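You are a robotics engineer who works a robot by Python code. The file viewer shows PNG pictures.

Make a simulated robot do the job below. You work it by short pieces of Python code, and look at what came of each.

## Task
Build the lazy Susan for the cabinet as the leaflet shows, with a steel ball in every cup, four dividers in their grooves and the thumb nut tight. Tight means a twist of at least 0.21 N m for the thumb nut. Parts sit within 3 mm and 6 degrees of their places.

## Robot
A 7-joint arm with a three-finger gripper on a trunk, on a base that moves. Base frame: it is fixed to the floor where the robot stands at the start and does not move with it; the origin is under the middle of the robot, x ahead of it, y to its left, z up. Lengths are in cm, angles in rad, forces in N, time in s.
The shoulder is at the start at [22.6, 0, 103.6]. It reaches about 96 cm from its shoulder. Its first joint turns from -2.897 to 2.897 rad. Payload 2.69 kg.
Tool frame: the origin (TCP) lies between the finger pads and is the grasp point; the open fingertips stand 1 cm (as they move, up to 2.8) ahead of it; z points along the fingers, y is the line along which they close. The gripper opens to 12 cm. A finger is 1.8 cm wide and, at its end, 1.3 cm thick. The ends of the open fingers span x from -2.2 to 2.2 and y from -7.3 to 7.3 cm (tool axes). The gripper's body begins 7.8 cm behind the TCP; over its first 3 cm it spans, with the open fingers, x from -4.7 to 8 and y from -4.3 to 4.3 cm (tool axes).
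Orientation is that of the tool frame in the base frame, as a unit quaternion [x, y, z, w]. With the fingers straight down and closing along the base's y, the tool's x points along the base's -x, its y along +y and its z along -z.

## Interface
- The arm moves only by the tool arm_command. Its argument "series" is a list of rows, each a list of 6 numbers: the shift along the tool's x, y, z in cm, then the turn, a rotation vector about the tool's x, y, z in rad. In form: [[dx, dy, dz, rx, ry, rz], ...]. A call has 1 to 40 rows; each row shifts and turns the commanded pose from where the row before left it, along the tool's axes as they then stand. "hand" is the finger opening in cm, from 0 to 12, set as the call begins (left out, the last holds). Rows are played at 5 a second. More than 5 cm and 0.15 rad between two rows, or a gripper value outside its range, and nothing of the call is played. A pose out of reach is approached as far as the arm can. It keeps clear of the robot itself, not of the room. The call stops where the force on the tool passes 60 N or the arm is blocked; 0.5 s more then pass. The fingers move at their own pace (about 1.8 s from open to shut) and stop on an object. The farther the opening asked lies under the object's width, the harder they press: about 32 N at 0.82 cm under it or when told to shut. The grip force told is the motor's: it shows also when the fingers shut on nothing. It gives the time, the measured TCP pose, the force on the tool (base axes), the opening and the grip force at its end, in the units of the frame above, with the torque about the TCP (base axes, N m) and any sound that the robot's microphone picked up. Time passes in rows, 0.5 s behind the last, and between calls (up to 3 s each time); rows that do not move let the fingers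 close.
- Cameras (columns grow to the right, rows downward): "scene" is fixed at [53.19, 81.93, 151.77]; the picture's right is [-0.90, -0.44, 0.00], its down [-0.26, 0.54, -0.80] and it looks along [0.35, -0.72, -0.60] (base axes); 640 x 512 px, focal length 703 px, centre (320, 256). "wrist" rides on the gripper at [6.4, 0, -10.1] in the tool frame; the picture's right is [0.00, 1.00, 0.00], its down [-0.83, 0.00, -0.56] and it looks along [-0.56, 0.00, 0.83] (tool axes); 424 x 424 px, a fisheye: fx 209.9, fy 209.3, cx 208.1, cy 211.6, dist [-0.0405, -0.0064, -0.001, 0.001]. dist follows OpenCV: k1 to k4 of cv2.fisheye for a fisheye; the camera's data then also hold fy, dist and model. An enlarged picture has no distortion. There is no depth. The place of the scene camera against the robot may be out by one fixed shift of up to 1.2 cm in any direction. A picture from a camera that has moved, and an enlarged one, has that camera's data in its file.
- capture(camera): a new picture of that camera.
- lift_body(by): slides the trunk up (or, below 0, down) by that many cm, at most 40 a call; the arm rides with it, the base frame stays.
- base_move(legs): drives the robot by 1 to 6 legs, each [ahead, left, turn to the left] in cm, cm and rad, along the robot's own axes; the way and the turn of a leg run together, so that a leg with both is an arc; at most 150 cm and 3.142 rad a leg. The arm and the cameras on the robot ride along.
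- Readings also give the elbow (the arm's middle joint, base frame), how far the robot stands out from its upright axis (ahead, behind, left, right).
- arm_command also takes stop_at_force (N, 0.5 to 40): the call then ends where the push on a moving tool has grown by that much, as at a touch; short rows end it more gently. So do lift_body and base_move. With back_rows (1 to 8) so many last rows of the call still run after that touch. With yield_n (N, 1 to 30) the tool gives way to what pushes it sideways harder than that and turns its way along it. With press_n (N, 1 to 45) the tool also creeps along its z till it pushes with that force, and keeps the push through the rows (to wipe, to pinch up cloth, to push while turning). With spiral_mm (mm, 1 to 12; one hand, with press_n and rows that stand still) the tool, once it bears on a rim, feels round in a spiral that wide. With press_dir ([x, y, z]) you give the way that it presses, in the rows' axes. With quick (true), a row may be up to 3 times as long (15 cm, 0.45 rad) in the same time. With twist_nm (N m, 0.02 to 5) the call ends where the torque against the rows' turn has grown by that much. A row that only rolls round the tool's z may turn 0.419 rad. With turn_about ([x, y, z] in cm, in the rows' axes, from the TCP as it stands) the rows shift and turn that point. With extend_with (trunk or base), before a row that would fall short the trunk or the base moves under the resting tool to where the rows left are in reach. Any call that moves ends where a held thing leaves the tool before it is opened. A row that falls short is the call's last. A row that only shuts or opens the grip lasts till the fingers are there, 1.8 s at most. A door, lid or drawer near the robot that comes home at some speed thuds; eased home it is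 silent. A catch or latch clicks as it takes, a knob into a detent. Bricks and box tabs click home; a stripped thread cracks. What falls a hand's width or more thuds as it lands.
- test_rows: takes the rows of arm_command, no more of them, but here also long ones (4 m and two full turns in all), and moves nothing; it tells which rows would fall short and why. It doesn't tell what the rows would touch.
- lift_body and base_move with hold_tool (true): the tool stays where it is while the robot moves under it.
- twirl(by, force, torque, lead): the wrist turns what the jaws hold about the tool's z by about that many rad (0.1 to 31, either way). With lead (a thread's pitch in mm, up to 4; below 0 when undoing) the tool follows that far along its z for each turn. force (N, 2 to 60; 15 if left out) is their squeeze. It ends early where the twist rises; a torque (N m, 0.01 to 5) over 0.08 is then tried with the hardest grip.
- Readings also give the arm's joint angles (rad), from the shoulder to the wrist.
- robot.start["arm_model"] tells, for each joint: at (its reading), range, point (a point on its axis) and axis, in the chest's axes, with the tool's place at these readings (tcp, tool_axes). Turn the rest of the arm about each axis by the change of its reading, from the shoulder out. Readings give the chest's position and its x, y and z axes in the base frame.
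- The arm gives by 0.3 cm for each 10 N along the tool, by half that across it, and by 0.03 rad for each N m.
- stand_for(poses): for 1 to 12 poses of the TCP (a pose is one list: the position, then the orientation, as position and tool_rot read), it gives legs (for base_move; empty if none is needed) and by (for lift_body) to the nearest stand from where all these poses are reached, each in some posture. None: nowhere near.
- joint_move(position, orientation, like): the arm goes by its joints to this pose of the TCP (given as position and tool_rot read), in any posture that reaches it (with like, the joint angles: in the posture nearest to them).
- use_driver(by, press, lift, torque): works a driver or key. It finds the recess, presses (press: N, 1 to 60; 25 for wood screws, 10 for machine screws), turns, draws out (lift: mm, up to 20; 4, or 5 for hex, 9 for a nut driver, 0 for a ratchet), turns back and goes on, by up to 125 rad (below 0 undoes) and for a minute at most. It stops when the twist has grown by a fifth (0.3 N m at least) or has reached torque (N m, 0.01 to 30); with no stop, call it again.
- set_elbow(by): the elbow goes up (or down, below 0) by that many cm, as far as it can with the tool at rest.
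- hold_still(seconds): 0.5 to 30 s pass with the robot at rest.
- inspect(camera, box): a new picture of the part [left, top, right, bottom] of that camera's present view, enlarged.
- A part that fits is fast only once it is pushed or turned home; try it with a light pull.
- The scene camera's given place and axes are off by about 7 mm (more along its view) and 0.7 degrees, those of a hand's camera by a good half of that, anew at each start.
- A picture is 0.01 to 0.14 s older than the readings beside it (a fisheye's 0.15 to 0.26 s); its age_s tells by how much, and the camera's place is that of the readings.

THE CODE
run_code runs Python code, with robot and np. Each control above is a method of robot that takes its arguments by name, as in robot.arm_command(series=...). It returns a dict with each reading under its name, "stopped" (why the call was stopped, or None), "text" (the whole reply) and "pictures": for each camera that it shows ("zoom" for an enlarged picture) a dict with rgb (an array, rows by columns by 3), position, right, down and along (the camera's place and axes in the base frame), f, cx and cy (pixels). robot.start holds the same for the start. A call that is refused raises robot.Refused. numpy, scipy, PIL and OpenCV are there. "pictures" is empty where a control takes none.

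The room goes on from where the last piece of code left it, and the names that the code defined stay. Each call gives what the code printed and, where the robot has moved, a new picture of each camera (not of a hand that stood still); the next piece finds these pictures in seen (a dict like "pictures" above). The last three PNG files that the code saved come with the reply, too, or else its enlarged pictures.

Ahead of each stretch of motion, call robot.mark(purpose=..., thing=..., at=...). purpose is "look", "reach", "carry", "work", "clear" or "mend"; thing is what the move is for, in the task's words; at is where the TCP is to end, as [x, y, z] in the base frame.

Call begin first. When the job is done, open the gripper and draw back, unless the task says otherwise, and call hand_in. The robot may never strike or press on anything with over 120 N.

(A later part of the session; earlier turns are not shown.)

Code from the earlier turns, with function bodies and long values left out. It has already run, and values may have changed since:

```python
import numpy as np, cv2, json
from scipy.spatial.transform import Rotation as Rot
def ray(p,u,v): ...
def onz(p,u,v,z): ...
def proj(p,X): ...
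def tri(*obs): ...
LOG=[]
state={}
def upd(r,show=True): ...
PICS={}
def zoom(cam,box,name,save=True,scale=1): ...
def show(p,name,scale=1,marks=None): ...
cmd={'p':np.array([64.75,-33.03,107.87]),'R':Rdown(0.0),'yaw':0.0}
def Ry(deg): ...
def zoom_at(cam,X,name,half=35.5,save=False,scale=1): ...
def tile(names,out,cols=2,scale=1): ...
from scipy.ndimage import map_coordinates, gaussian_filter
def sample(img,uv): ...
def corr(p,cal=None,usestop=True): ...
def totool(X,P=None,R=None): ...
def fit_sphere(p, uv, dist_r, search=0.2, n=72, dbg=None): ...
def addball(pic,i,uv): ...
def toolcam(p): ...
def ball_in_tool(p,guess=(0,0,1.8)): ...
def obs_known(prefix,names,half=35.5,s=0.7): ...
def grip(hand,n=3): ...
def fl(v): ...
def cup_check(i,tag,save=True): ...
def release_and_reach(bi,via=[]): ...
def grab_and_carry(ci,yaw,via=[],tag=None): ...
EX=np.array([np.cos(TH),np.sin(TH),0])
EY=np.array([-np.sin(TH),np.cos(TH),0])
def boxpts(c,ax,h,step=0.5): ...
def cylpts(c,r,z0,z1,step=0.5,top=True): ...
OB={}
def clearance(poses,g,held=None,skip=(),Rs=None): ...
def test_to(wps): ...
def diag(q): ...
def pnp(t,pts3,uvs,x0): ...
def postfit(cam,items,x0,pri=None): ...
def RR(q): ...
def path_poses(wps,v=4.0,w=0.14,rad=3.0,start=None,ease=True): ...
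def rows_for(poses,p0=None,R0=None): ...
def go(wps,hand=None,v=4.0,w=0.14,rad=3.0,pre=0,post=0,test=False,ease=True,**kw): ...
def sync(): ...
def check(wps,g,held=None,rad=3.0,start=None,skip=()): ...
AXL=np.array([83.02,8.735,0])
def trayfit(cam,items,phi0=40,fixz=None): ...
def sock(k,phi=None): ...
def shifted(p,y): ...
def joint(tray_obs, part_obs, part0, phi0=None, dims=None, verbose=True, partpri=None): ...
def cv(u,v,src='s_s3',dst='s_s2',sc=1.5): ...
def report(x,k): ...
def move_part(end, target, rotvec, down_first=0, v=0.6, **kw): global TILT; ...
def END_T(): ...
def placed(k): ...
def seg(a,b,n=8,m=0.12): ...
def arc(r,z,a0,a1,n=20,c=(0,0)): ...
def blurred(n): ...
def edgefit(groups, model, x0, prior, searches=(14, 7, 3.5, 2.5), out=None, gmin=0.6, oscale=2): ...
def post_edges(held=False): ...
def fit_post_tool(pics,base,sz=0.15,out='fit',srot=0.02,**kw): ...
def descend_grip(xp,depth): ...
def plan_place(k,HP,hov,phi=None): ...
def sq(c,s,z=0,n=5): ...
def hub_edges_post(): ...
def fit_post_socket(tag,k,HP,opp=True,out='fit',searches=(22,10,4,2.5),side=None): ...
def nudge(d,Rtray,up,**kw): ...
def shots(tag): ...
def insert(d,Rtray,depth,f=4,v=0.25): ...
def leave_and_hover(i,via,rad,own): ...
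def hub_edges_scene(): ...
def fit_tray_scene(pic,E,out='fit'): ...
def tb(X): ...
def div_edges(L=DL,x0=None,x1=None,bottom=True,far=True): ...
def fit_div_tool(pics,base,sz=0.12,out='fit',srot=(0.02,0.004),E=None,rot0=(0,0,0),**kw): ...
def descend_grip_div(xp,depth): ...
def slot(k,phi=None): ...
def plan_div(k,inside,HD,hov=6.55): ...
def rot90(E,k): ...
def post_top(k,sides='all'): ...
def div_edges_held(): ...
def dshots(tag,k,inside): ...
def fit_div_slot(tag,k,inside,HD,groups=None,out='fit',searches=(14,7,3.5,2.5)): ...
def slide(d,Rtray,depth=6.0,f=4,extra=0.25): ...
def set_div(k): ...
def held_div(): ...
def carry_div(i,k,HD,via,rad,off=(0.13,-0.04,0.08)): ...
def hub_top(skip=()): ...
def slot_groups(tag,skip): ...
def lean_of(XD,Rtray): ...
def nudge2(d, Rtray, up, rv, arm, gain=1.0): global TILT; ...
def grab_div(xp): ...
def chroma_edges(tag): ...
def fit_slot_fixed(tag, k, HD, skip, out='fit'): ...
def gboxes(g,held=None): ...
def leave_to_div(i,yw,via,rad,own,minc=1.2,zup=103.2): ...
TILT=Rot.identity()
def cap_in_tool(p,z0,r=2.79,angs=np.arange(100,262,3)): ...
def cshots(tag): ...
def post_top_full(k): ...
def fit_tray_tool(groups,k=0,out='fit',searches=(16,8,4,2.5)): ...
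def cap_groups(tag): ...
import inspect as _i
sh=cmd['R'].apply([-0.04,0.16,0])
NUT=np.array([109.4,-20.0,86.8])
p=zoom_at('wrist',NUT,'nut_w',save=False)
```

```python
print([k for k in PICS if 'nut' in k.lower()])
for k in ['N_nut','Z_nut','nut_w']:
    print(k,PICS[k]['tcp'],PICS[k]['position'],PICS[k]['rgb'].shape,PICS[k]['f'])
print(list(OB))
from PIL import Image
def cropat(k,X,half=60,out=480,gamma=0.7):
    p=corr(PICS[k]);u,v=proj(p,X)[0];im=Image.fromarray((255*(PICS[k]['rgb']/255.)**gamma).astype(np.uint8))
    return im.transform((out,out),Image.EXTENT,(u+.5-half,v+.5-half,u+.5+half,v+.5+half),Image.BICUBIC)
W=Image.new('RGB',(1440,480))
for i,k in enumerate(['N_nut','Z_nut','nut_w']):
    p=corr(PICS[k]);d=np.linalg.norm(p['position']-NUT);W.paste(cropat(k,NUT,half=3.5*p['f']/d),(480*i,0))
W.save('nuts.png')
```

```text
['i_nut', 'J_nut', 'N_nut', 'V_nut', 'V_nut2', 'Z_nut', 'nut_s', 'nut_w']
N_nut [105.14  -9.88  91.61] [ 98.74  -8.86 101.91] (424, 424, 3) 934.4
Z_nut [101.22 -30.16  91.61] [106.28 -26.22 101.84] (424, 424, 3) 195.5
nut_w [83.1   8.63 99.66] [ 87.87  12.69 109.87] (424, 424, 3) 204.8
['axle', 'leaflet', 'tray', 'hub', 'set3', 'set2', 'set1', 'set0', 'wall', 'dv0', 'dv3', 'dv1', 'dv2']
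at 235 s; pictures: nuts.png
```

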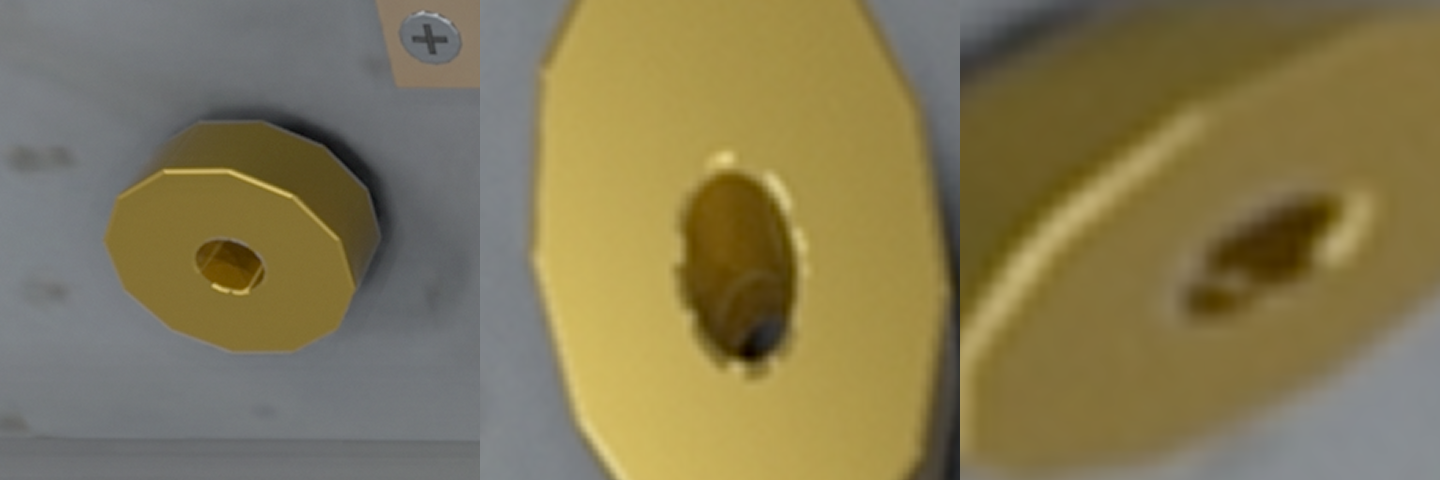

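```python
def uncrop(k,uv):
    p=corr(PICS[k]);d=np.linalg.norm(p['position']-NUT);half=3.5*p['f']/d;u,v=proj(p,NUT)[0]
    return (u-half+uv[0]/480*2*half, v-half+uv[1]/480*2*half)
obs=[(corr(PICS['nut_s']),463,230),(corr(PICS['N_nut']),*uncrop('N_nut',(230,265))),(corr(PICS['Z_nut']),*uncrop('Z_nut',(259,263))),(corr(PICS['nut_w']),*uncrop('nut_w',(318,256)))]
try:
    X,e=tri(*obs)
except Exception as ex:
    print(ex);obs=[(o[0],o[1:]) for o in obs];X,e=tri(*obs)
print(X,e,tri(*obs[:2]),tri(*obs[1:3]))
for k in ['nut_s','N_nut']:
    p=corr(PICS[k])
    if k=='nut_s': top=np.array([(495,363),(538,409),(620,439),(725,445),(820,423),(884,380),(895,330),(855,285),(773,256),(667,251),(570,272),(507,314)])/1.5-0.17;bot=np.array([(536,532),(622,564),(828,547),(888,503)])/1.5-.17;idx=[1,2,4,5]
    else:
        top=np.array([uncrop(k,a) for a in [(105,241),(118,198),(165,171),(230,170),(294,195),(340,238),(355,288),(339,328),(294,352),(231,350),(167,328),(121,286)]]);bot=np.array([uncrop(k,a) for a in [(203,122),(262,122),(324,146),(368,188),(381,236)]]);idx=[2,3,4,5,6]
    T=np.array([np.ravel(onz(p,*t,X[2])) for t in top]) if len(_i.signature(onz).parameters)==4 else np.array([np.ravel(onz(p,t,X[2])) for t in top])
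    c=T.mean(0);print(k,c,np.linalg.norm(T-c,axis=1).round(2),(np.degrees(np.arctan2(*(T-c)[:,1::-1].T))%30).round(1))
    for b,i in zip(bot,idx):
        zs=np.linspace(0,2,201);dd=np.linalg.norm(proj(p,T[i]-np.outer(zs,[0,0,1]))-b,axis=1);print('  h',zs[dd.argmin()],dd.min().round(1))
```

```text
[109.527 -20.169  86.983] [0.11, 0.11, 0.17, 0.08] (array([109.726, -20.276,  86.837]), [0.02, 0.02]) (array([109.489, -20.177,  86.996]), [0.14, 0.14])
nut_s [109.549 -20.013  86.983] [1.58 1.56 1.56 1.58 1.57 1.57 1.58 1.58 1.57 1.57 1.58 1.58] [6.5 6.5 6.4 6.6 6.4 7.3 6.9 6.  5.7 6.7 7.2 7.6]
  h 1.09 3.6
  h 1.11 0.7
  h 1.1 4.0
  h 1.09 1.6
N_nut [109.639 -20.158  86.983] [1.58 1.57 1.56 1.57 1.59 1.6  1.6  1.61 1.61 1.57 1.61 1.61] [7.2 7.9 6.8 6.4 6.8 7.2 6.7 7.8 7.5 6.3 5.  4.8]
  h 1.12 0.5
  h 1.07 0.7
  h 1.09 0.2
  h 1.1 0.3
  h 1.11 0.4
at 235 s; pictures: none, as the robot has not moved
```

```python
NUT0=NUT.copy()
NUTM=np.array([109.6,-20.15,86.97]);print(tb(NUTM))
p=corr(PICS['N_nut'])
for uv in [(20,436),(240,438),(460,441)]:
    X=onz(p,*uncrop('N_nut',uv),85.45);print('wall',X,tb(X))
p=corr(PICS['nut_s'])
for uv in [(3,477),(380,250),(760,3)]:
    X=onz(p,uv[0]/1.5,uv[1]/1.5,85.45);print('wall s',X,tb(X))
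p=corr(PICS['N_nut'])
for uv in [(397,86),(478,88),(377,2)]:
    X=onz(p,*uncrop('N_nut',uv),87.5);print('rack',X,tb(X))
zoom('scene',[260,0,510,200],'wr',scale=1.6)
```

```text
[ 30.84 -24.29  86.97]
wall [113.546 -26.066  85.45 ] [ 35.67 -29.5   85.45]
wall [114.106 -22.634  85.45 ] [ 35.68 -26.03  85.45]
wall [114.688 -19.206  85.45 ] [ 35.71 -22.55  85.45]
wall s [114.763 -18.095  85.45 ] [ 35.61 -21.44  85.45]
wall s [113.923 -22.685  85.45 ] [ 35.51 -26.11  85.45]
wall s [113.188 -27.804  85.45 ] [ 35.6  -31.28  85.45]
rack [107.029 -16.731  87.5  ] [ 27.75 -21.32  87.5 ]
rack [107.197 -15.806  87.5  ] [ 27.77 -20.38  87.5 ]
rack [105.928 -16.556  87.5  ] [ 26.64 -21.33  87.5 ]
at 235 s; pictures: wr.png
```

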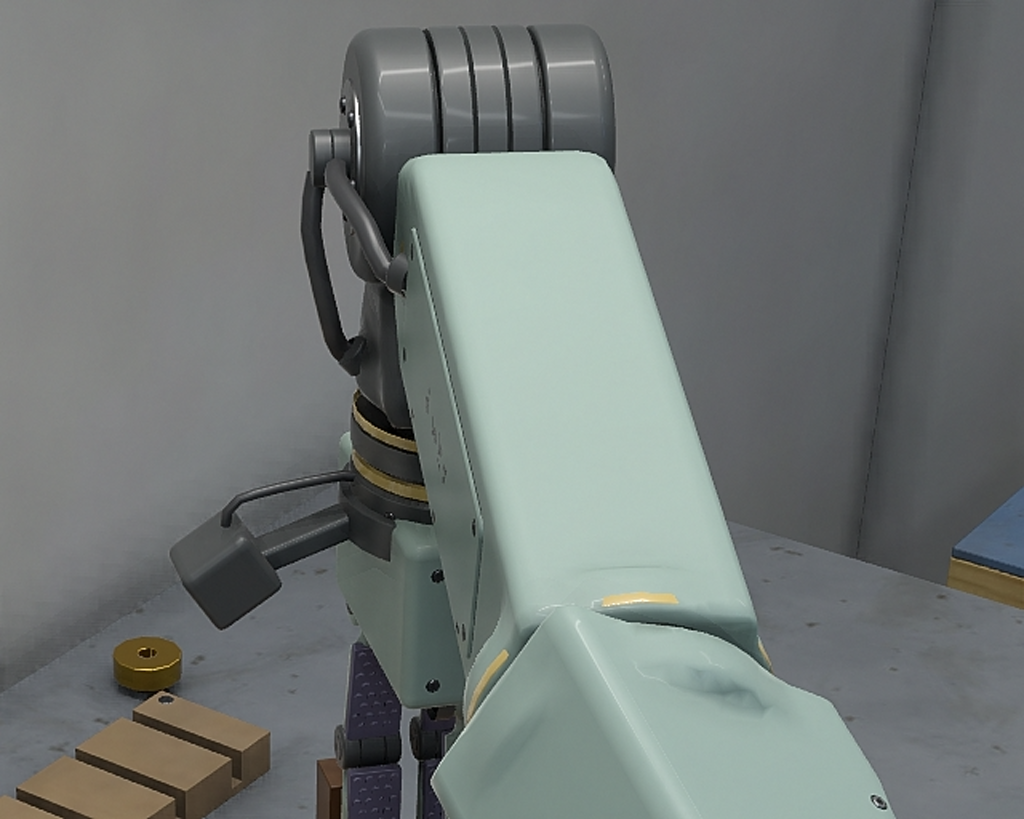

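```python
L=[(k,np.round(tb(p['position']),1).tolist(),p.get('model'),int(p['f'])) for k,p in PICS.items() if p.get('cam')=='wrist' and tb(p['position'])[0]>15]
print(L)
sc=robot.capture(camera='scene')['pictures']['scene'];wr=robot.capture(camera='wrist')['pictures']['wrist']
def boost(im,s1=2,s2=25,k=25):
    g=im.astype(float).mean(2);return np.clip(128+k*(gaussian_filter(g,s1)-gaussian_filter(g,s2)),0,255).astype(np.uint8)
Image.fromarray(np.hstack([boost(sc['rgb']),np.pad(boost(wr['rgb']),((0,88),(0,0)))])).save('boost.png')
```

```text
[('I_w', [18.2, -18.7, 105.8], None, 635), ('I_a', [31.1, -6.9, 105.9], None, 1008), ('I_b', [31.1, -6.9, 105.9], None, 1216), ('I_cap', [18.2, -18.7, 105.8], None, 532), ('I_leaf', [18.2, -18.7, 105.8], None, 169), ('J_a', [31.2, -6.6, 101.8], None, 1008), ('J_b', [31.2, -6.6, 101.8], None, 1194), ('J_nut', [18.1, -19.0, 101.6], None, 1097), ('N_nut', [18.3, -14.9, 101.9], None, 934), ('V_nut', [31.1, -6.9, 105.9], None, 231), ('V_nut2', [31.2, -6.6, 101.8], None, 221), ('Z_cap', [28.5, -30.8, 101.8], None, 704), ('Z_nut', [28.5, -30.8, 101.8], None, 195), ('Z_wall', [28.5, -30.8, 101.8], None, 232), ('a1_cap', [28.6, -31.0, 98.1], None, 619), ('a2_cap', [28.6, -31.1, 98.0], None, 619)]
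at 235 s; pictures: boost.png
```

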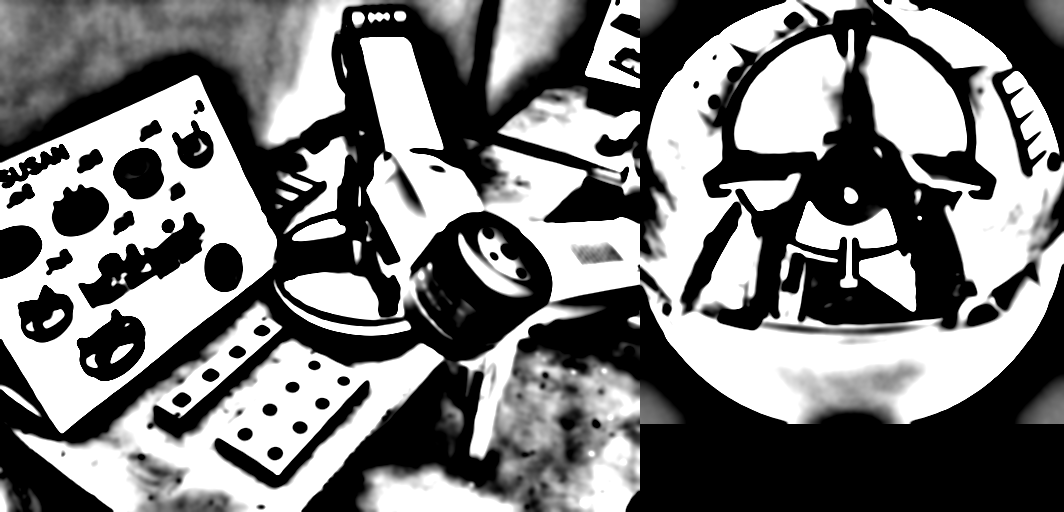

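```python
print([k for k in PICS if 'wall' in k.lower()])
tile(['Z_wall','V_nut','V_nut2','Z_nut','I_leaf','J_nut'],'walls',cols=3)
zoom('wrist',[290,190,424,380],'w_wall',scale=2)
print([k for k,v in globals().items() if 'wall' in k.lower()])
```

```text
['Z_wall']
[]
at 235 s; pictures: walls.png, w_wall.png
```

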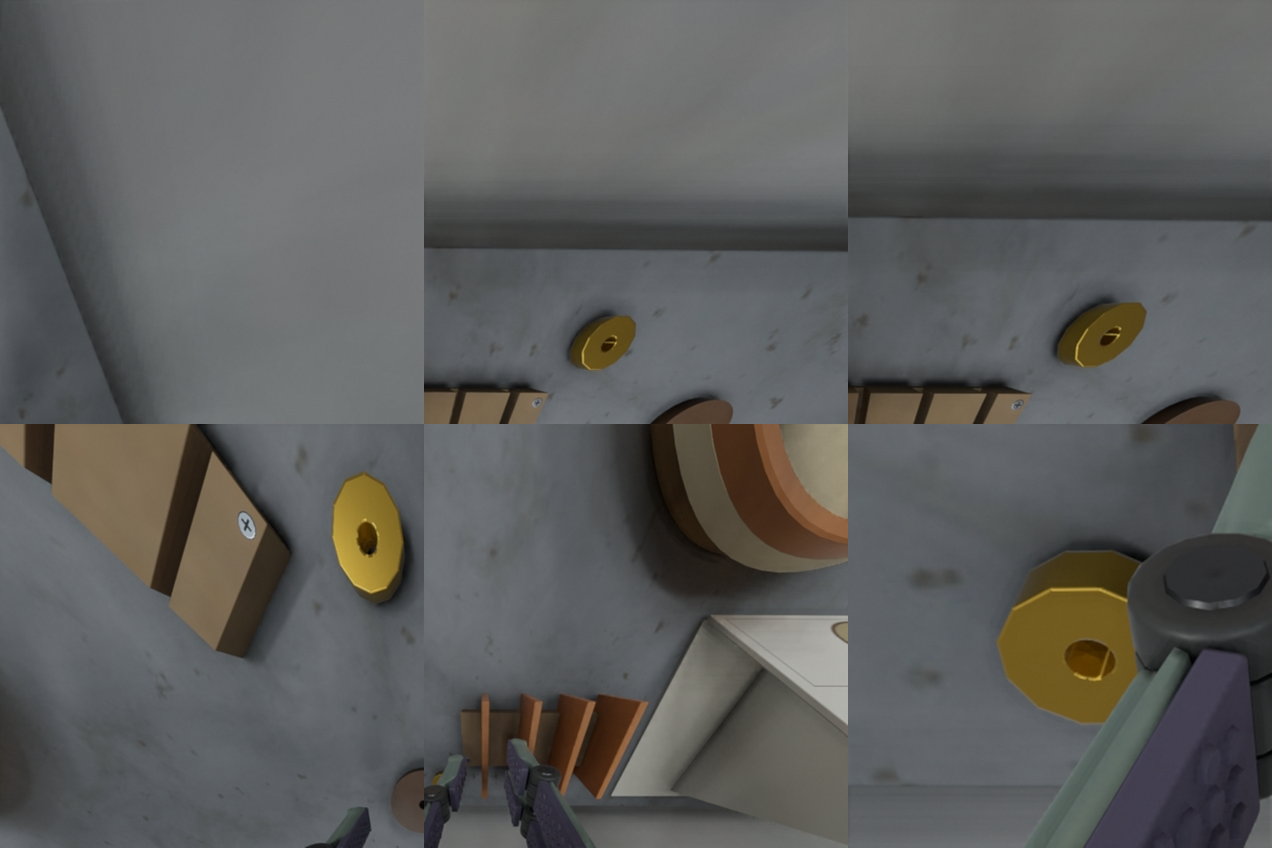

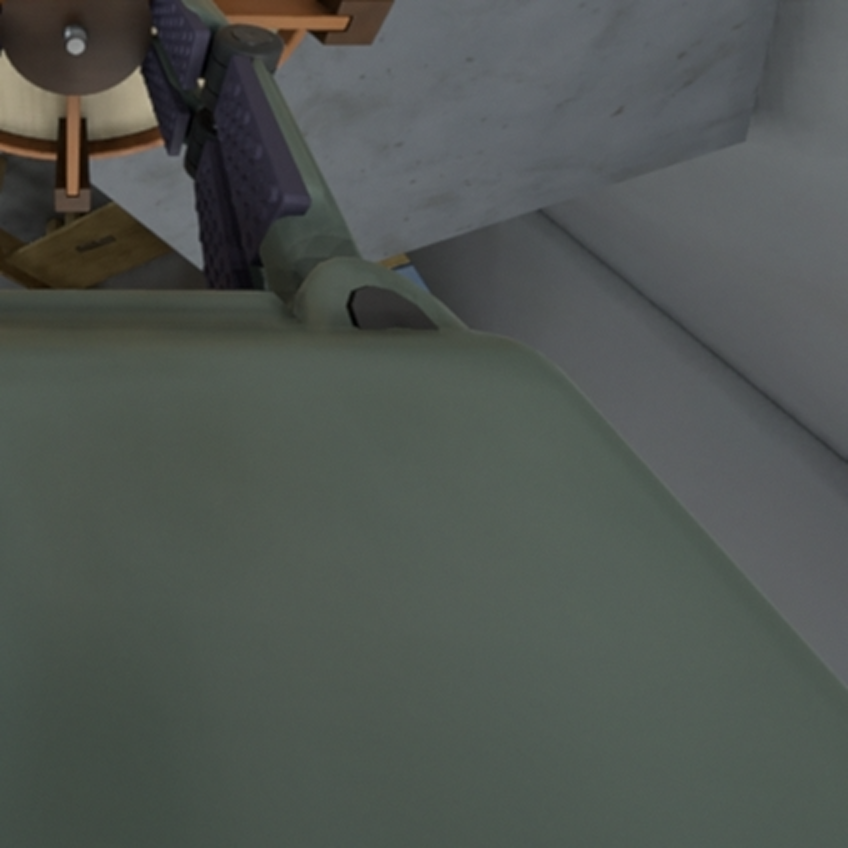

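```python
def bearing(p,uvs):
    out=[]
    for uv in uvs:
        o,d=ray(p,*uv);out.append(np.degrees(np.arctan2(d@EY,d@EX)))
    return tb(o),np.array(out)
pw=corr(PICS['w_wall']);ow,bw=bearing(pw,[(545/2,213/2),(700/2,341/2),(845/2,461/2)]);print(ow,bw)
ps=corr(PICS['wr']);os_,bs=bearing(ps,[(936/1.6,5/1.6),(897/1.6,280/1.6),(860/1.6,550/1.6)]);print(os_,bs)
a,b=np.radians(bw.mean()),np.radians(bs.mean())
t=np.linalg.solve(np.array([[np.cos(a),-np.cos(b)],[np.sin(a),-np.sin(b)]]),(os_-ow)[:2]);print('corner',ow[:2]+t[0]*np.array([np.cos(a),np.sin(a)]))
def rect(k,Xw,ys,zs):
    Y,Z=np.meshgrid(ys,zs);P=AXL[None]*[1,1,0]+Xw*EX+Y.reshape(-1,1)*EY+Z.reshape(-1,1)*[0,0,1.]
    uv=proj(corr(PICS[k]),P);img=PICS[k]['rgb'].astype(float)
    ok=(uv.min(1)>1)&(uv[:,0]<img.shape[1]-2)&(uv[:,1]<img.shape[0]-2)
    s=sample(img,np.clip(uv,1,[img.shape[1]-2,img.shape[0]-2])).mean(1);s[~ok]=np.nan;return s.reshape(Y.shape)
ys=np.arange(-30,-8,0.1);zs=np.arange(104,80,-0.1)
for Xw in [35.6,36,36.5,37,37.5,38,38.5,39,40,41,42]:
    A=rect('V_nut',Xw,ys,zs);B=rect('V_nut2',Xw,ys,zs)
    def hp(A):
        m=np.isfinite(A)*1.;a=np.nan_to_num(A);f=lambda s:gaussian_filter(a,s)/np.maximum(gaussian_filter(m,s),1e-6)
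        return f(2)-f(12),gaussian_filter(m,6)>0.98
    (a,ma),(b,mb)=hp(A),hp(B);m=ma&mb&(zs[:,None]>89)
    print(Xw,m.sum(),np.corrcoef(a[m],b[m])[0,1].round(3))
```

```text
[  3.9    4.59 109.93] [-74.834 -74.929 -74.994]
[-41.28  67.58 151.45] [-67.289 -67.294 -67.326]
corner [  38.011 -121.999]
35.6 2796 -0.02
36 2390 0.06
36.5 1846 -0.23
37 1287 -0.733
37.5 714 -0.53
38 114 -0.084
numpy/lib/_function_base_impl.py:571: RuntimeWarning: Mean of empty slice.
  avg = a.mean(axis, **keepdims_kw)
numpy/_core/_methods.py:136: RuntimeWarning: invalid value encountered in divide
  ret = um.true_divide(
numpy/lib/_function_base_impl.py:3057: RuntimeWarning: Degrees of freedom <= 0 for slice
  c = cov(x, y, rowvar, dtype=dtype)
numpy/lib/_function_base_impl.py:2914: RuntimeWarning: divide by zero encountered in divide
  c *= np.true_divide(1, fact)
numpy/lib/_function_base_impl.py:2914: RuntimeWarning: invalid value encountered in multiply
  c *= np.true_divide(1, fact)
38.5 0 nan
39 0 nan
40 0 nan
41 0 nan
42 0 nan
at 235 s; pictures: none, as the robot has not moved
```

```python
for uv in [(776,3),(762,70),(746,140),(545,208),(380,260)]:
    print(uv,tb(onz(pw,uv[0]/2,uv[1]/2,85.45)))
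for uv in [(735,522),(860,558),(1020,606)]:
    print('s',uv,tb(onz(ps,uv[0]/1.6,uv[1]/1.6,85.45)))
# sub-pixel corner lines
def darkline(p,a,b,n=25,half=5):
    img=gaussian_filter(p['rgb'].astype(float).mean(2),0.8);a=np.array(a,float);b=np.array(b,float);d=(b-a)/np.linalg.norm(b-a);nn=np.array([-d[1],d[0]]);out=[]
    from scipy.ndimage import map_coordinates as mc
    for t in np.linspace(0.05,0.95,n):
        ts=np.linspace(-half,half,101);U=a+(b-a)*t+np.outer(ts,nn);s=mc(img,[U[:,1],U[:,0]],order=3,mode='nearest');out.append(U[np.argmin(s)])
    return np.array(out)
o1,b1=bearing(pw,darkline(pw,(272,106),(422,230)));o2,b2=bearing(ps,darkline(ps,(585,3),(537.5,344)))
print(b1.round(2),b2.round(2))
a,b=np.radians(np.median(b1)),np.radians(np.median(b2))
t=np.linalg.solve(np.array([[np.cos(a),-np.cos(b)],[np.sin(a),-np.sin(b)]]),(o2-o1)[:2]);print('corner',o1[:2]+t[0]*np.array([np.cos(a),np.sin(a)]))
```

```text
(776, 3) [ 35.5  -36.59  85.45]
(762, 70) [ 35.6  -44.35  85.45]
(746, 140) [ 35.65 -54.73  85.45]
(545, 208) [ 20.48 -55.18  85.45]
(380, 260) [  3.82 -54.72  85.45]
s (735, 522) [ 16.72 -54.73  85.45]
s (860, 558) [  9.83 -54.88  85.45]
s (1020, 606) [  1.34 -54.89  85.45]
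[-74.99 -74.98 -75.   -74.97 -74.98 -74.97 -74.96 -74.98 -74.99 -74.96 -74.97 -74.97 -74.98 -74.97 -74.97 -74.99 -74.98 -74.99 -74.98 -74.98 -75.   -74.99
 -74.98 -74.98 -74.98] [-67.25 -67.27 -67.26 -67.26 -67.25 -67.25 -67.26 -67.26 -67.26 -67.25 -67.26 -67.25 -67.27 -67.26 -67.26 -67.25 -67.25 -67.27 -67.26 -67.26 -67.25 -67.26
 -67.25 -67.26 -67.25]
corner [  37.291 -119.851]
at 235 s; pictures: none, as the robot has not moved
```

```python
def W(X,Y,z): q=AXL+X*EX+Y*EY;return (q[0],q[1],z)
print(AXL,EX,EY)
YN=261.3
wps=[(*cmd['p'][:2],103.8,219.4,0),(*W(12,-13,103.8),235,0),(*W(28.5,-23.5,98),YN,0),(*NUTM[:2],90.3,YN,0)]
check(wps,7.0,skip=('axle','hub'));
check(wps[2:],5.0,start=wps[1]);
go(wps,test=True)
print({k:(np.array([tb(x) for x in OB[k]]).min(0),np.array([tb(x) for x in OB[k]]).max(0)) for k in ['leaflet','axle']})
```

```text
[83.02   8.735  0.   ] [ 0.987 -0.159  0.   ] [0.159 0.987 0.   ]
clear {'wall': (0.6, [109.6, -20.2, 90.3, 261.3, 0.0]), 'dv0': (3.5, [83.0, 8.6, 100.7, 219.4, 0.0]), 'dv3': (1.4, [83.0, 8.6, 100.7, 219.4, 0.0]), 'dv1': (1.4, [83.0, 8.6, 100.7, 219.4, 0.0]), 'dv2': (3.4, [83.0, 8.6, 100.7, 219.4, 0.0])}
clear {'wall': (1.1, [109.6, -20.2, 90.3, 261.3, 0.0])}
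15 rows every row is in reach
{'leaflet': (array([14.06,  0.23, 85.4 ]), array([ 44.09,  41.89, 112.06])), 'axle': (array([-0.66, -0.68, 88.6 ]), array([ 0.72,  0.7 , 98.9 ]))}
at 235 s; pictures: scene, wrist
```

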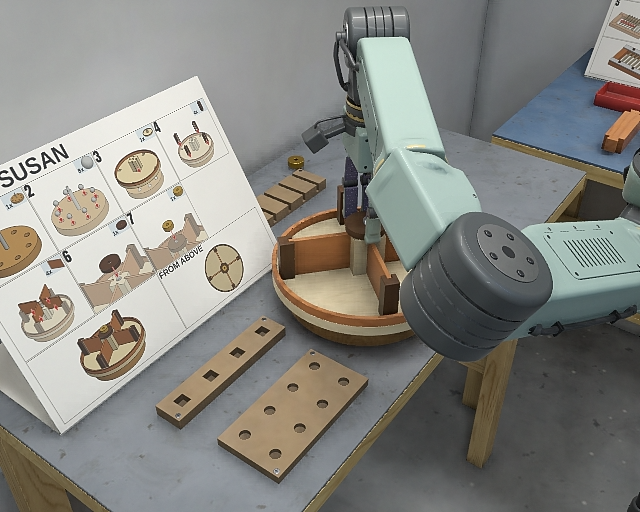

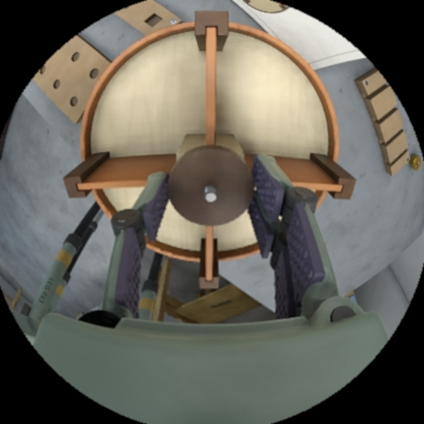

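```python
def go_lean(wps,a0,a1,hand=None,v=4.0,w=0.14,rad=3.0,f0=0.,f1=1.,**kw):
    global TILT
    poses=path_poses(wps,v,w,rad);n=len(poses);p=cmd['p'].copy();R=cmd['R'];rows=[]
    for i,q in enumerate(poses):
        s=np.clip(((i+1)/n-f0)/(f1-f0),0,1);TILT=Rot.from_euler('x',a0+(a1-a0)*s,degrees=True)
        rr,p,R=rows_for([q],p,R);rows+=rr
    a=dict(series=rows,**kw)
    if hand is not None:a['hand']=hand
    r=upd(robot.arm_command(**a))
    assert r['stopped'] is None
    cmd.update(p=p,R=R,yaw=float(poses[-1][3]),pitch=0.);LOG[-1]['cmd']=(p.copy(),R)
    print('   read-cmd',state['p']-cmd['p'],'rot',(state['R']*cmd['R'].inv()).as_rotvec());return r
print('tool z with lean',(Ry(YN)*Rot.from_euler('x',-2,degrees=True)).apply([0,0,1])@EX)
assert (Ry(YN)*Rot.from_euler('x',-2,degrees=True)).apply([0,0,1])@EX>0
robot.mark(purpose='clear',thing='cap',at=[83.0,8.6,103.0])
r=go([(*cmd['p'][:2],103.0,219.4,0)],hand=6.8,v=2.0,pre=3)
robot.mark(purpose='reach',thing='thumb nut',at=[109.6,-20.15,88.3])
wps=[(*W(12,-13,103.8),235,0),(*W(28.5,-23.5,98),YN,0),(*NUTM[:2],90.3,YN,0)]
r=go_lean(wps,0,-2,hand=4.8,v=3.5,f1=0.6)
zoom('wrist',[155,115,265,225],'n1a',scale=2)
zoom_at('scene',NUTM+[0,0,2],'n1s',half=30,save=True)
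zoom('scene',[325,180,415,252],'n1c')
```

```text
tool z with lean 0.03489842031982701
t 237.1 p [82.99, 8.53, 102.98] yaw -140.38 tilt [0.003 0.003] F [-1.2, -0.1, 0.0] Tq [0.01, 0.02, 0.01] grip 6.77 0.0 stop None
   q [-1.196, 1.897, 1.101, 2.063, 1.054, 1.799, -1.696] elbow [62.0, 36.06, 116.28] chest [36.46, 6.03, 103.45]
    {"joints allow a turn about the tool's z of": [4.712, -0.873]}
   read-cmd [-0.015 -0.045 -0.02 ] rot [ 0.003 -0.003  0.004]
t 241.3 p [109.7, -20.06, 90.36] yaw -98.85 tilt [ 0.038 -0.004] F [0.4, -0.5, 0.0] Tq [0.02, -0.03, -0.01] grip 4.81 0.0 stop None
   q [-0.044, 1.801, 1.707, 0.876, 1.332, 1.585, -2.239] elbow [81.68, 4.01, 111.44] chest [36.45, 6.04, 103.45]
    {"joints allow a turn about the tool's z of": [5.236, -0.698]}
   read-cmd [0.1  0.09 0.06] rot [ 0.001 -0.003 -0.003]
at 241 s; pictures: scene, wrist, n1a.png, n1s.png, n1c.png
```

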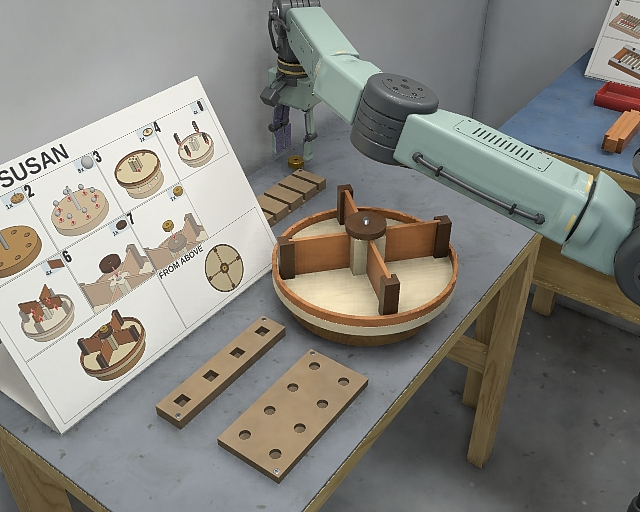

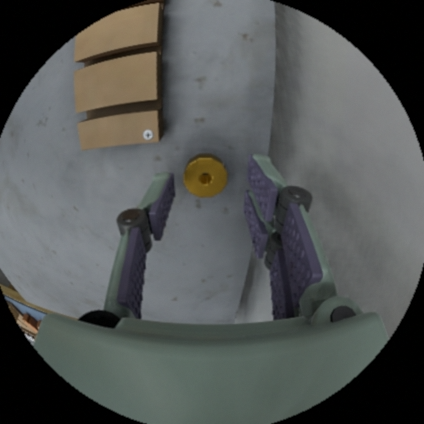

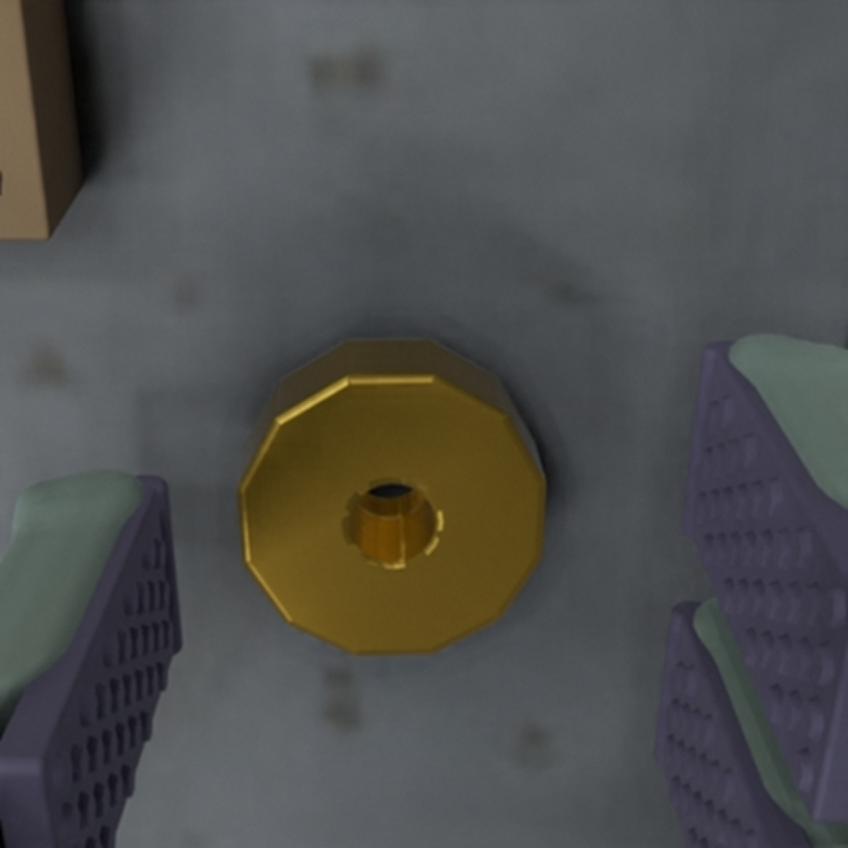

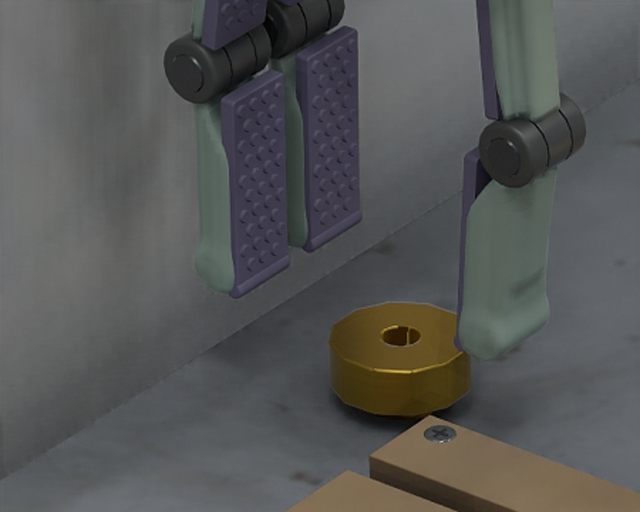

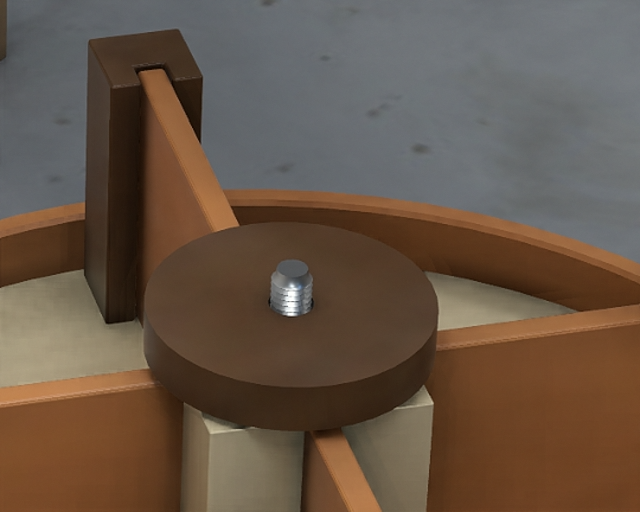

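```python
NR=1.59;NH=1.1
def nut_edges(R=NR,top=range(12),bot=()):
    # nut frame: origin at the middle of its top, z along the tool's z (down), flats' normals at k*30 deg
    V=lambda k,z:np.array([R*np.cos(np.radians(30*k-15)),R*np.sin(np.radians(30*k-15)),z])
    return np.vstack([seg(V(k,0),V(k+1,0),5,0.2) for k in top]+[seg(V(k,NH),V(k+1,NH),5,0.2) for k in bot])
def fit_nut(name,t0,R0,Sm,searches=(10,5,3,2),sig=(0.01,0.01,0.1),zs=0.5,out='fit'):
    t0=np.array(t0,float)
    def model(x): return {name:toolcam(PICS[name])},{'nut':(Rot.from_rotvec(x[3:])*R0,x[:3])}
    x,sd=edgefit([(name,'nut',Sm)],model,np.r_[t0,0,0,0],lambda x:np.r_[(x[:3]-t0)/[0.5,0.5,zs],x[3:]/sig],searches=searches,out=out,oscale=2)
    print('nut in tool',x,sd);return x
Rn0=state['R'].inv()*Ry(YN)
t0=np.ravel(onz(toolcam(PICS['n1a']),393/2,522/2,totool(NUTM)[2]));print(t0,totool(NUTM))
xn=fit_nut('n1a',t0,Rn0,nut_edges(top=range(2,11),bot=(11,0,1)))
print('nut top in base',state['p']+state['R'].apply(xn[:3]))
```

```text
[-0.043 -0.325  3.384] [-0.11  -0.214  3.384]
edges 57 of 60 median res 0.27
nut in tool [-0.006 -0.318  3.26   0.002 -0.002 -0.014] [0.021 0.008 0.043 0.009 0.01  0.029]
nut top in base [109.509 -20.031  87.09 ]
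at 241 s; pictures: fit.png
```

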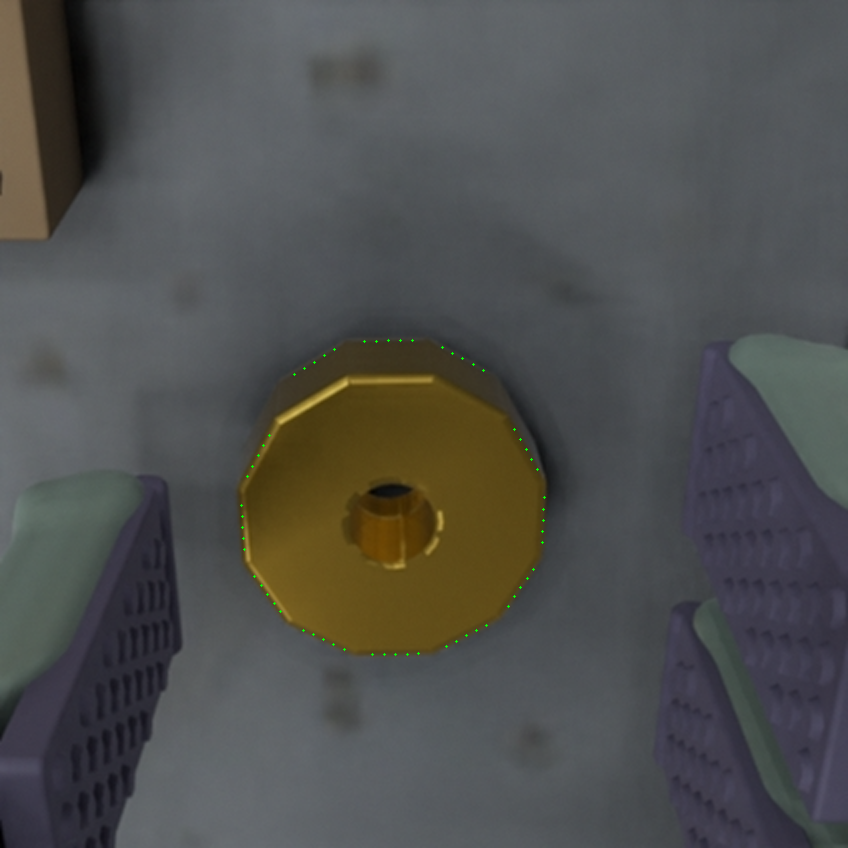

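```python
p=cmd['p']+cmd['R'].apply([-0.04,-0.35,2.03]);print(p)
r=go([(*p,YN+0.5,0)],v=0.7)
zoom('wrist',[155,130,265,240],'n2a',scale=2,save=False)
xn=fit_nut('n2a',[0,0.03,1.3],state['R'].inv()*Ry(YN+0.8),nut_edges(top=range(2,11),bot=(11,0,1)))
zoom_at('scene',NUTM+[0,0,2],'n2s',half=30,save=True)
```

```text
[109.318 -20.147  88.259]
t 242.9 p [109.44, -20.21, 88.32] yaw -98.27 tilt [ 0.04  -0.003] F [0.3, -1.3, 0.2] Tq [0.0, -0.03, -0.01] grip 4.81 0.1 stop None
   q [-0.058, 1.778, 1.717, 0.913, 1.342, 1.555, -2.267] elbow [82.05, 4.22, 110.4] chest [36.45, 6.04, 103.44]
    {"joints allow a turn about the tool's z of": [5.236, -0.698]}
   read-cmd [ 0.122 -0.063  0.061] rot [ 0.002 -0.005 -0.001]
edges 59 of 60 median res 0.32
nut in tool [ 0.052 -0.019  1.365  0.001 -0.001  0.01 ] [0.019 0.006 0.035 0.009 0.009 0.026]
at 243 s; pictures: scene, wrist, fit.png, n2s.png
```

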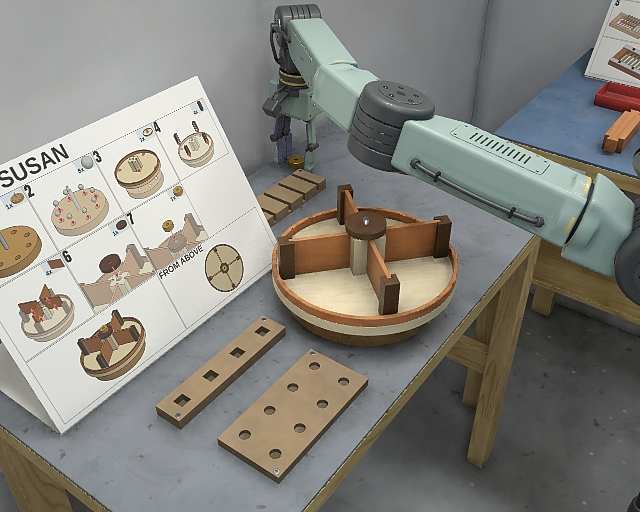

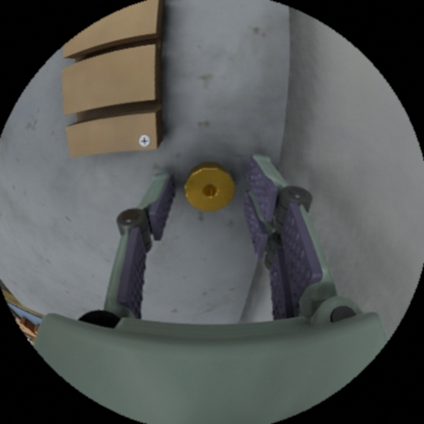

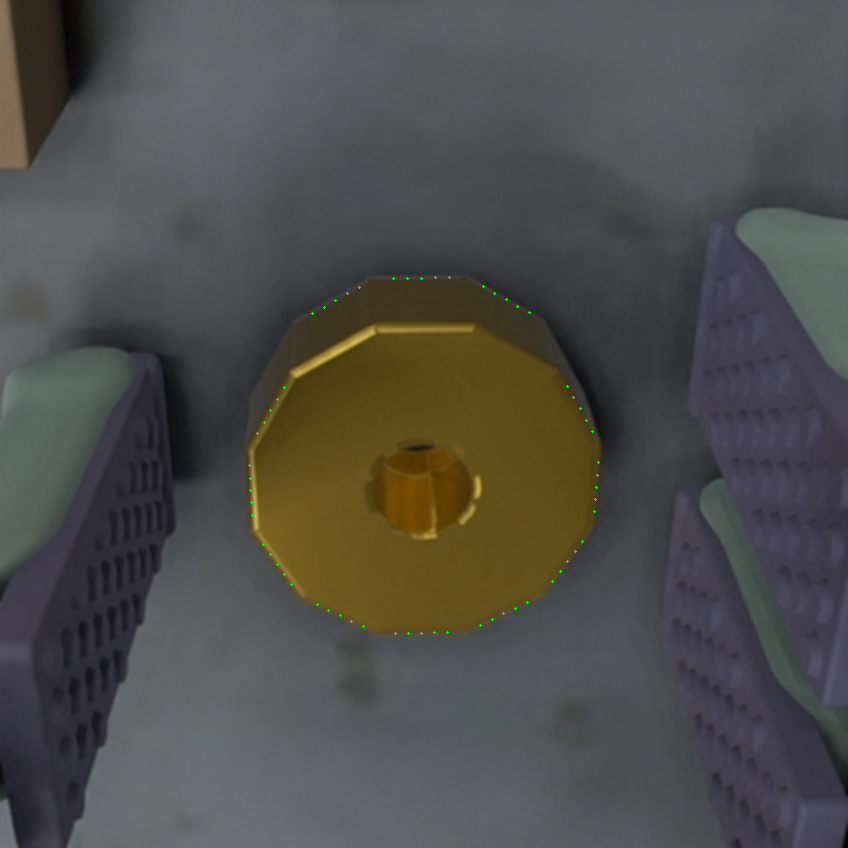

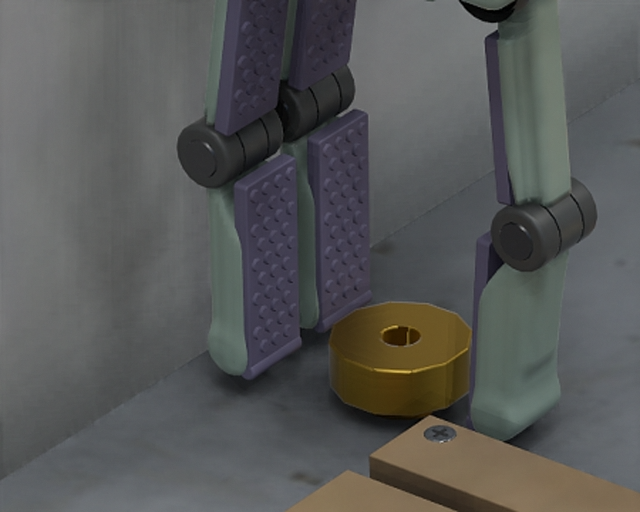

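```python
r=grip(2.35,n=4)
zoom('wrist',[155,130,265,240],'n3a',scale=2,save=False)
xn=fit_nut('n3a',[0.03,0.03,1.37],Rot.identity(),nut_edges(top=(4,5,6,7,8),bot=(11,0,1)),sig=(0.03,0.03,0.1),zs=0.1)
zoom_at('scene',NUTM+[0,0,2],'n3s',half=30,save=True)
```

```text
t 244.5 p [109.44, -20.2, 88.31] yaw -98.27 tilt [ 0.04  -0.003] F [0.3, -0.6, 0.6] Tq [0.0, 0.02, -0.01] grip 3.13 24.7 stop None
   q [-0.058, 1.778, 1.717, 0.913, 1.342, 1.555, -2.267] elbow [82.05, 4.22, 110.4] chest [36.46, 6.03, 103.44]
    {'mean force': [0.04, -0.09, 0.07], "joints allow a turn about the tool's z of": [5.236, -0.698]}
edges 40 of 40 median res 0.35
nut in tool [ 0.029  0.016  1.367  0.009  0.007 -0.015] [0.024 0.022 0.043 0.028 0.025 0.034]
at 245 s; pictures: scene, wrist, fit.png, n3s.png
```

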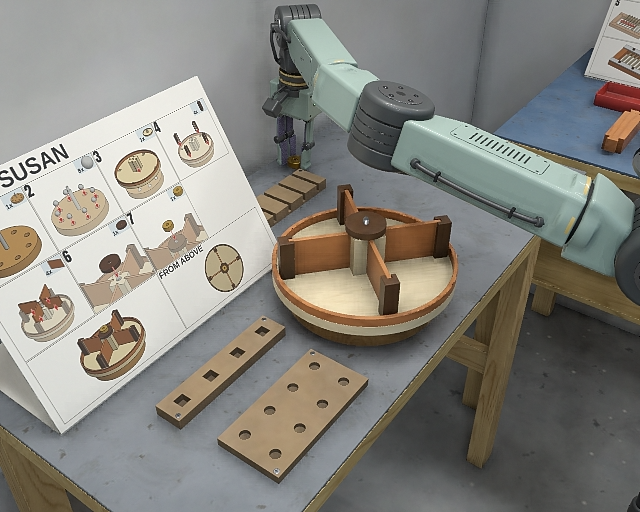

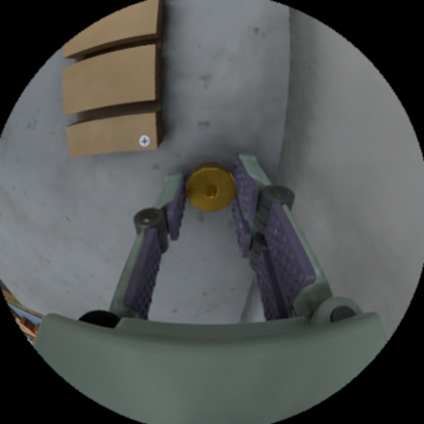

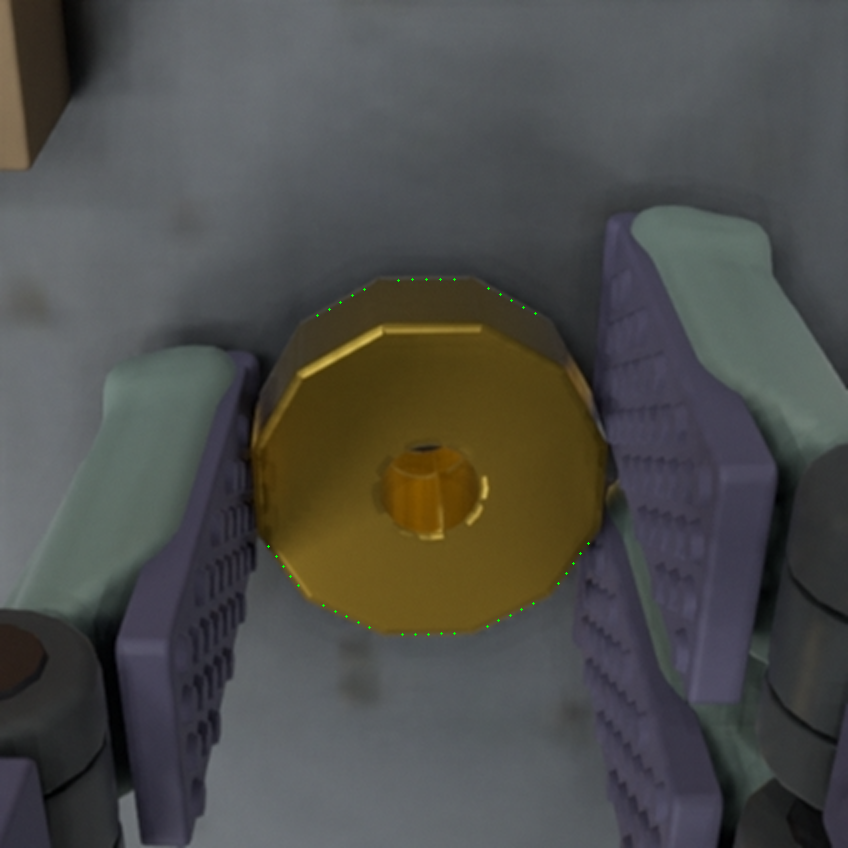

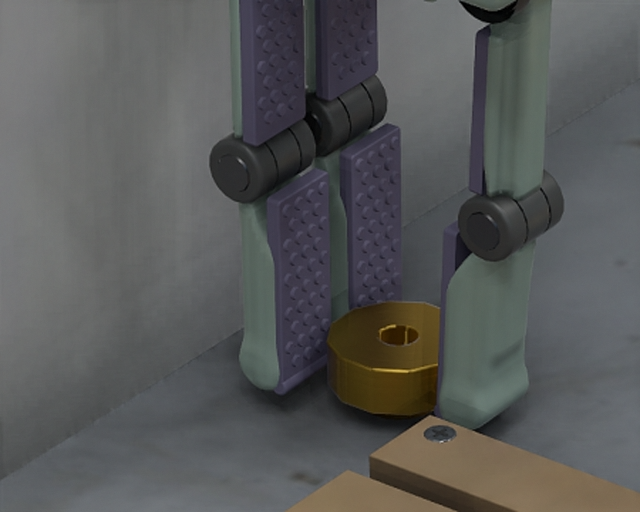

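```python
held=((-1.6,1.6),(-1.6,1.6),(1.3,3.0))
wps=[(*W(30.0,-24.3,97),YN,0),(*W(13,-13,105),259.4,0),(*W(0,0,104.6),259.4,0),(*W(0,0,102.6),259.4,0)]
check(wps,3.1,held=held,rad=[4,4,1.5]);go(wps,test=True,rad=[4,4,1.5])
robot.mark(purpose='carry',thing='thumb nut',at=[83.02,8.73,101.7])
r=go_lean(wps,-2,0,v=3.5,rad=[4,4,1.5],f0=0.3,f1=0.8)
zoom('wrist',[155,115,265,225],'n4a',scale=2)
zoom('scene',[325,170,415,242],'n4s')
```

```text
clear {'axle': (0.7, [83.0, 8.7, 102.6, 259.4, 0.0]), 'hub': (2.6, [83.0, 8.7, 102.6, 259.4, 0.0]), 'wall': (1.9, [109.3, -20.1, 89.2, 261.7, 0.0]), 'dv0': (2.8, [83.0, 8.7, 102.6, 259.4, 0.0]), 'dv3': (2.8, [83.0, 8.7, 102.6, 259.4, 0.0]), 'dv1': (2.7, [83.0, 8.7, 102.6, 259.4, 0.0]), 'dv2': (2.7, [83.0, 8.7, 102.6, 259.4, 0.0])}
15 rows every row is in reach
t 248.3 p [83.13, 8.63, 102.74] yaw -100.39 tilt [-0.002 -0.001] F [0.6, -0.4, -1.3] Tq [0.04, 0.02, 0.03] grip 3.13 24.7 stop None
   q [-1.223, 1.936, 1.131, 2.063, 1.033, 1.754, -2.363] elbow [60.76, 36.29, 118.03] chest [36.57, 5.96, 103.73]
    {"joints allow a turn about the tool's z of": [5.411, -0.698]}
   read-cmd [ 0.11  -0.105  0.14 ] rot [-0.001  0.002  0.004]
at 248 s; pictures: scene, wrist, n4a.png, n4s.png
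```

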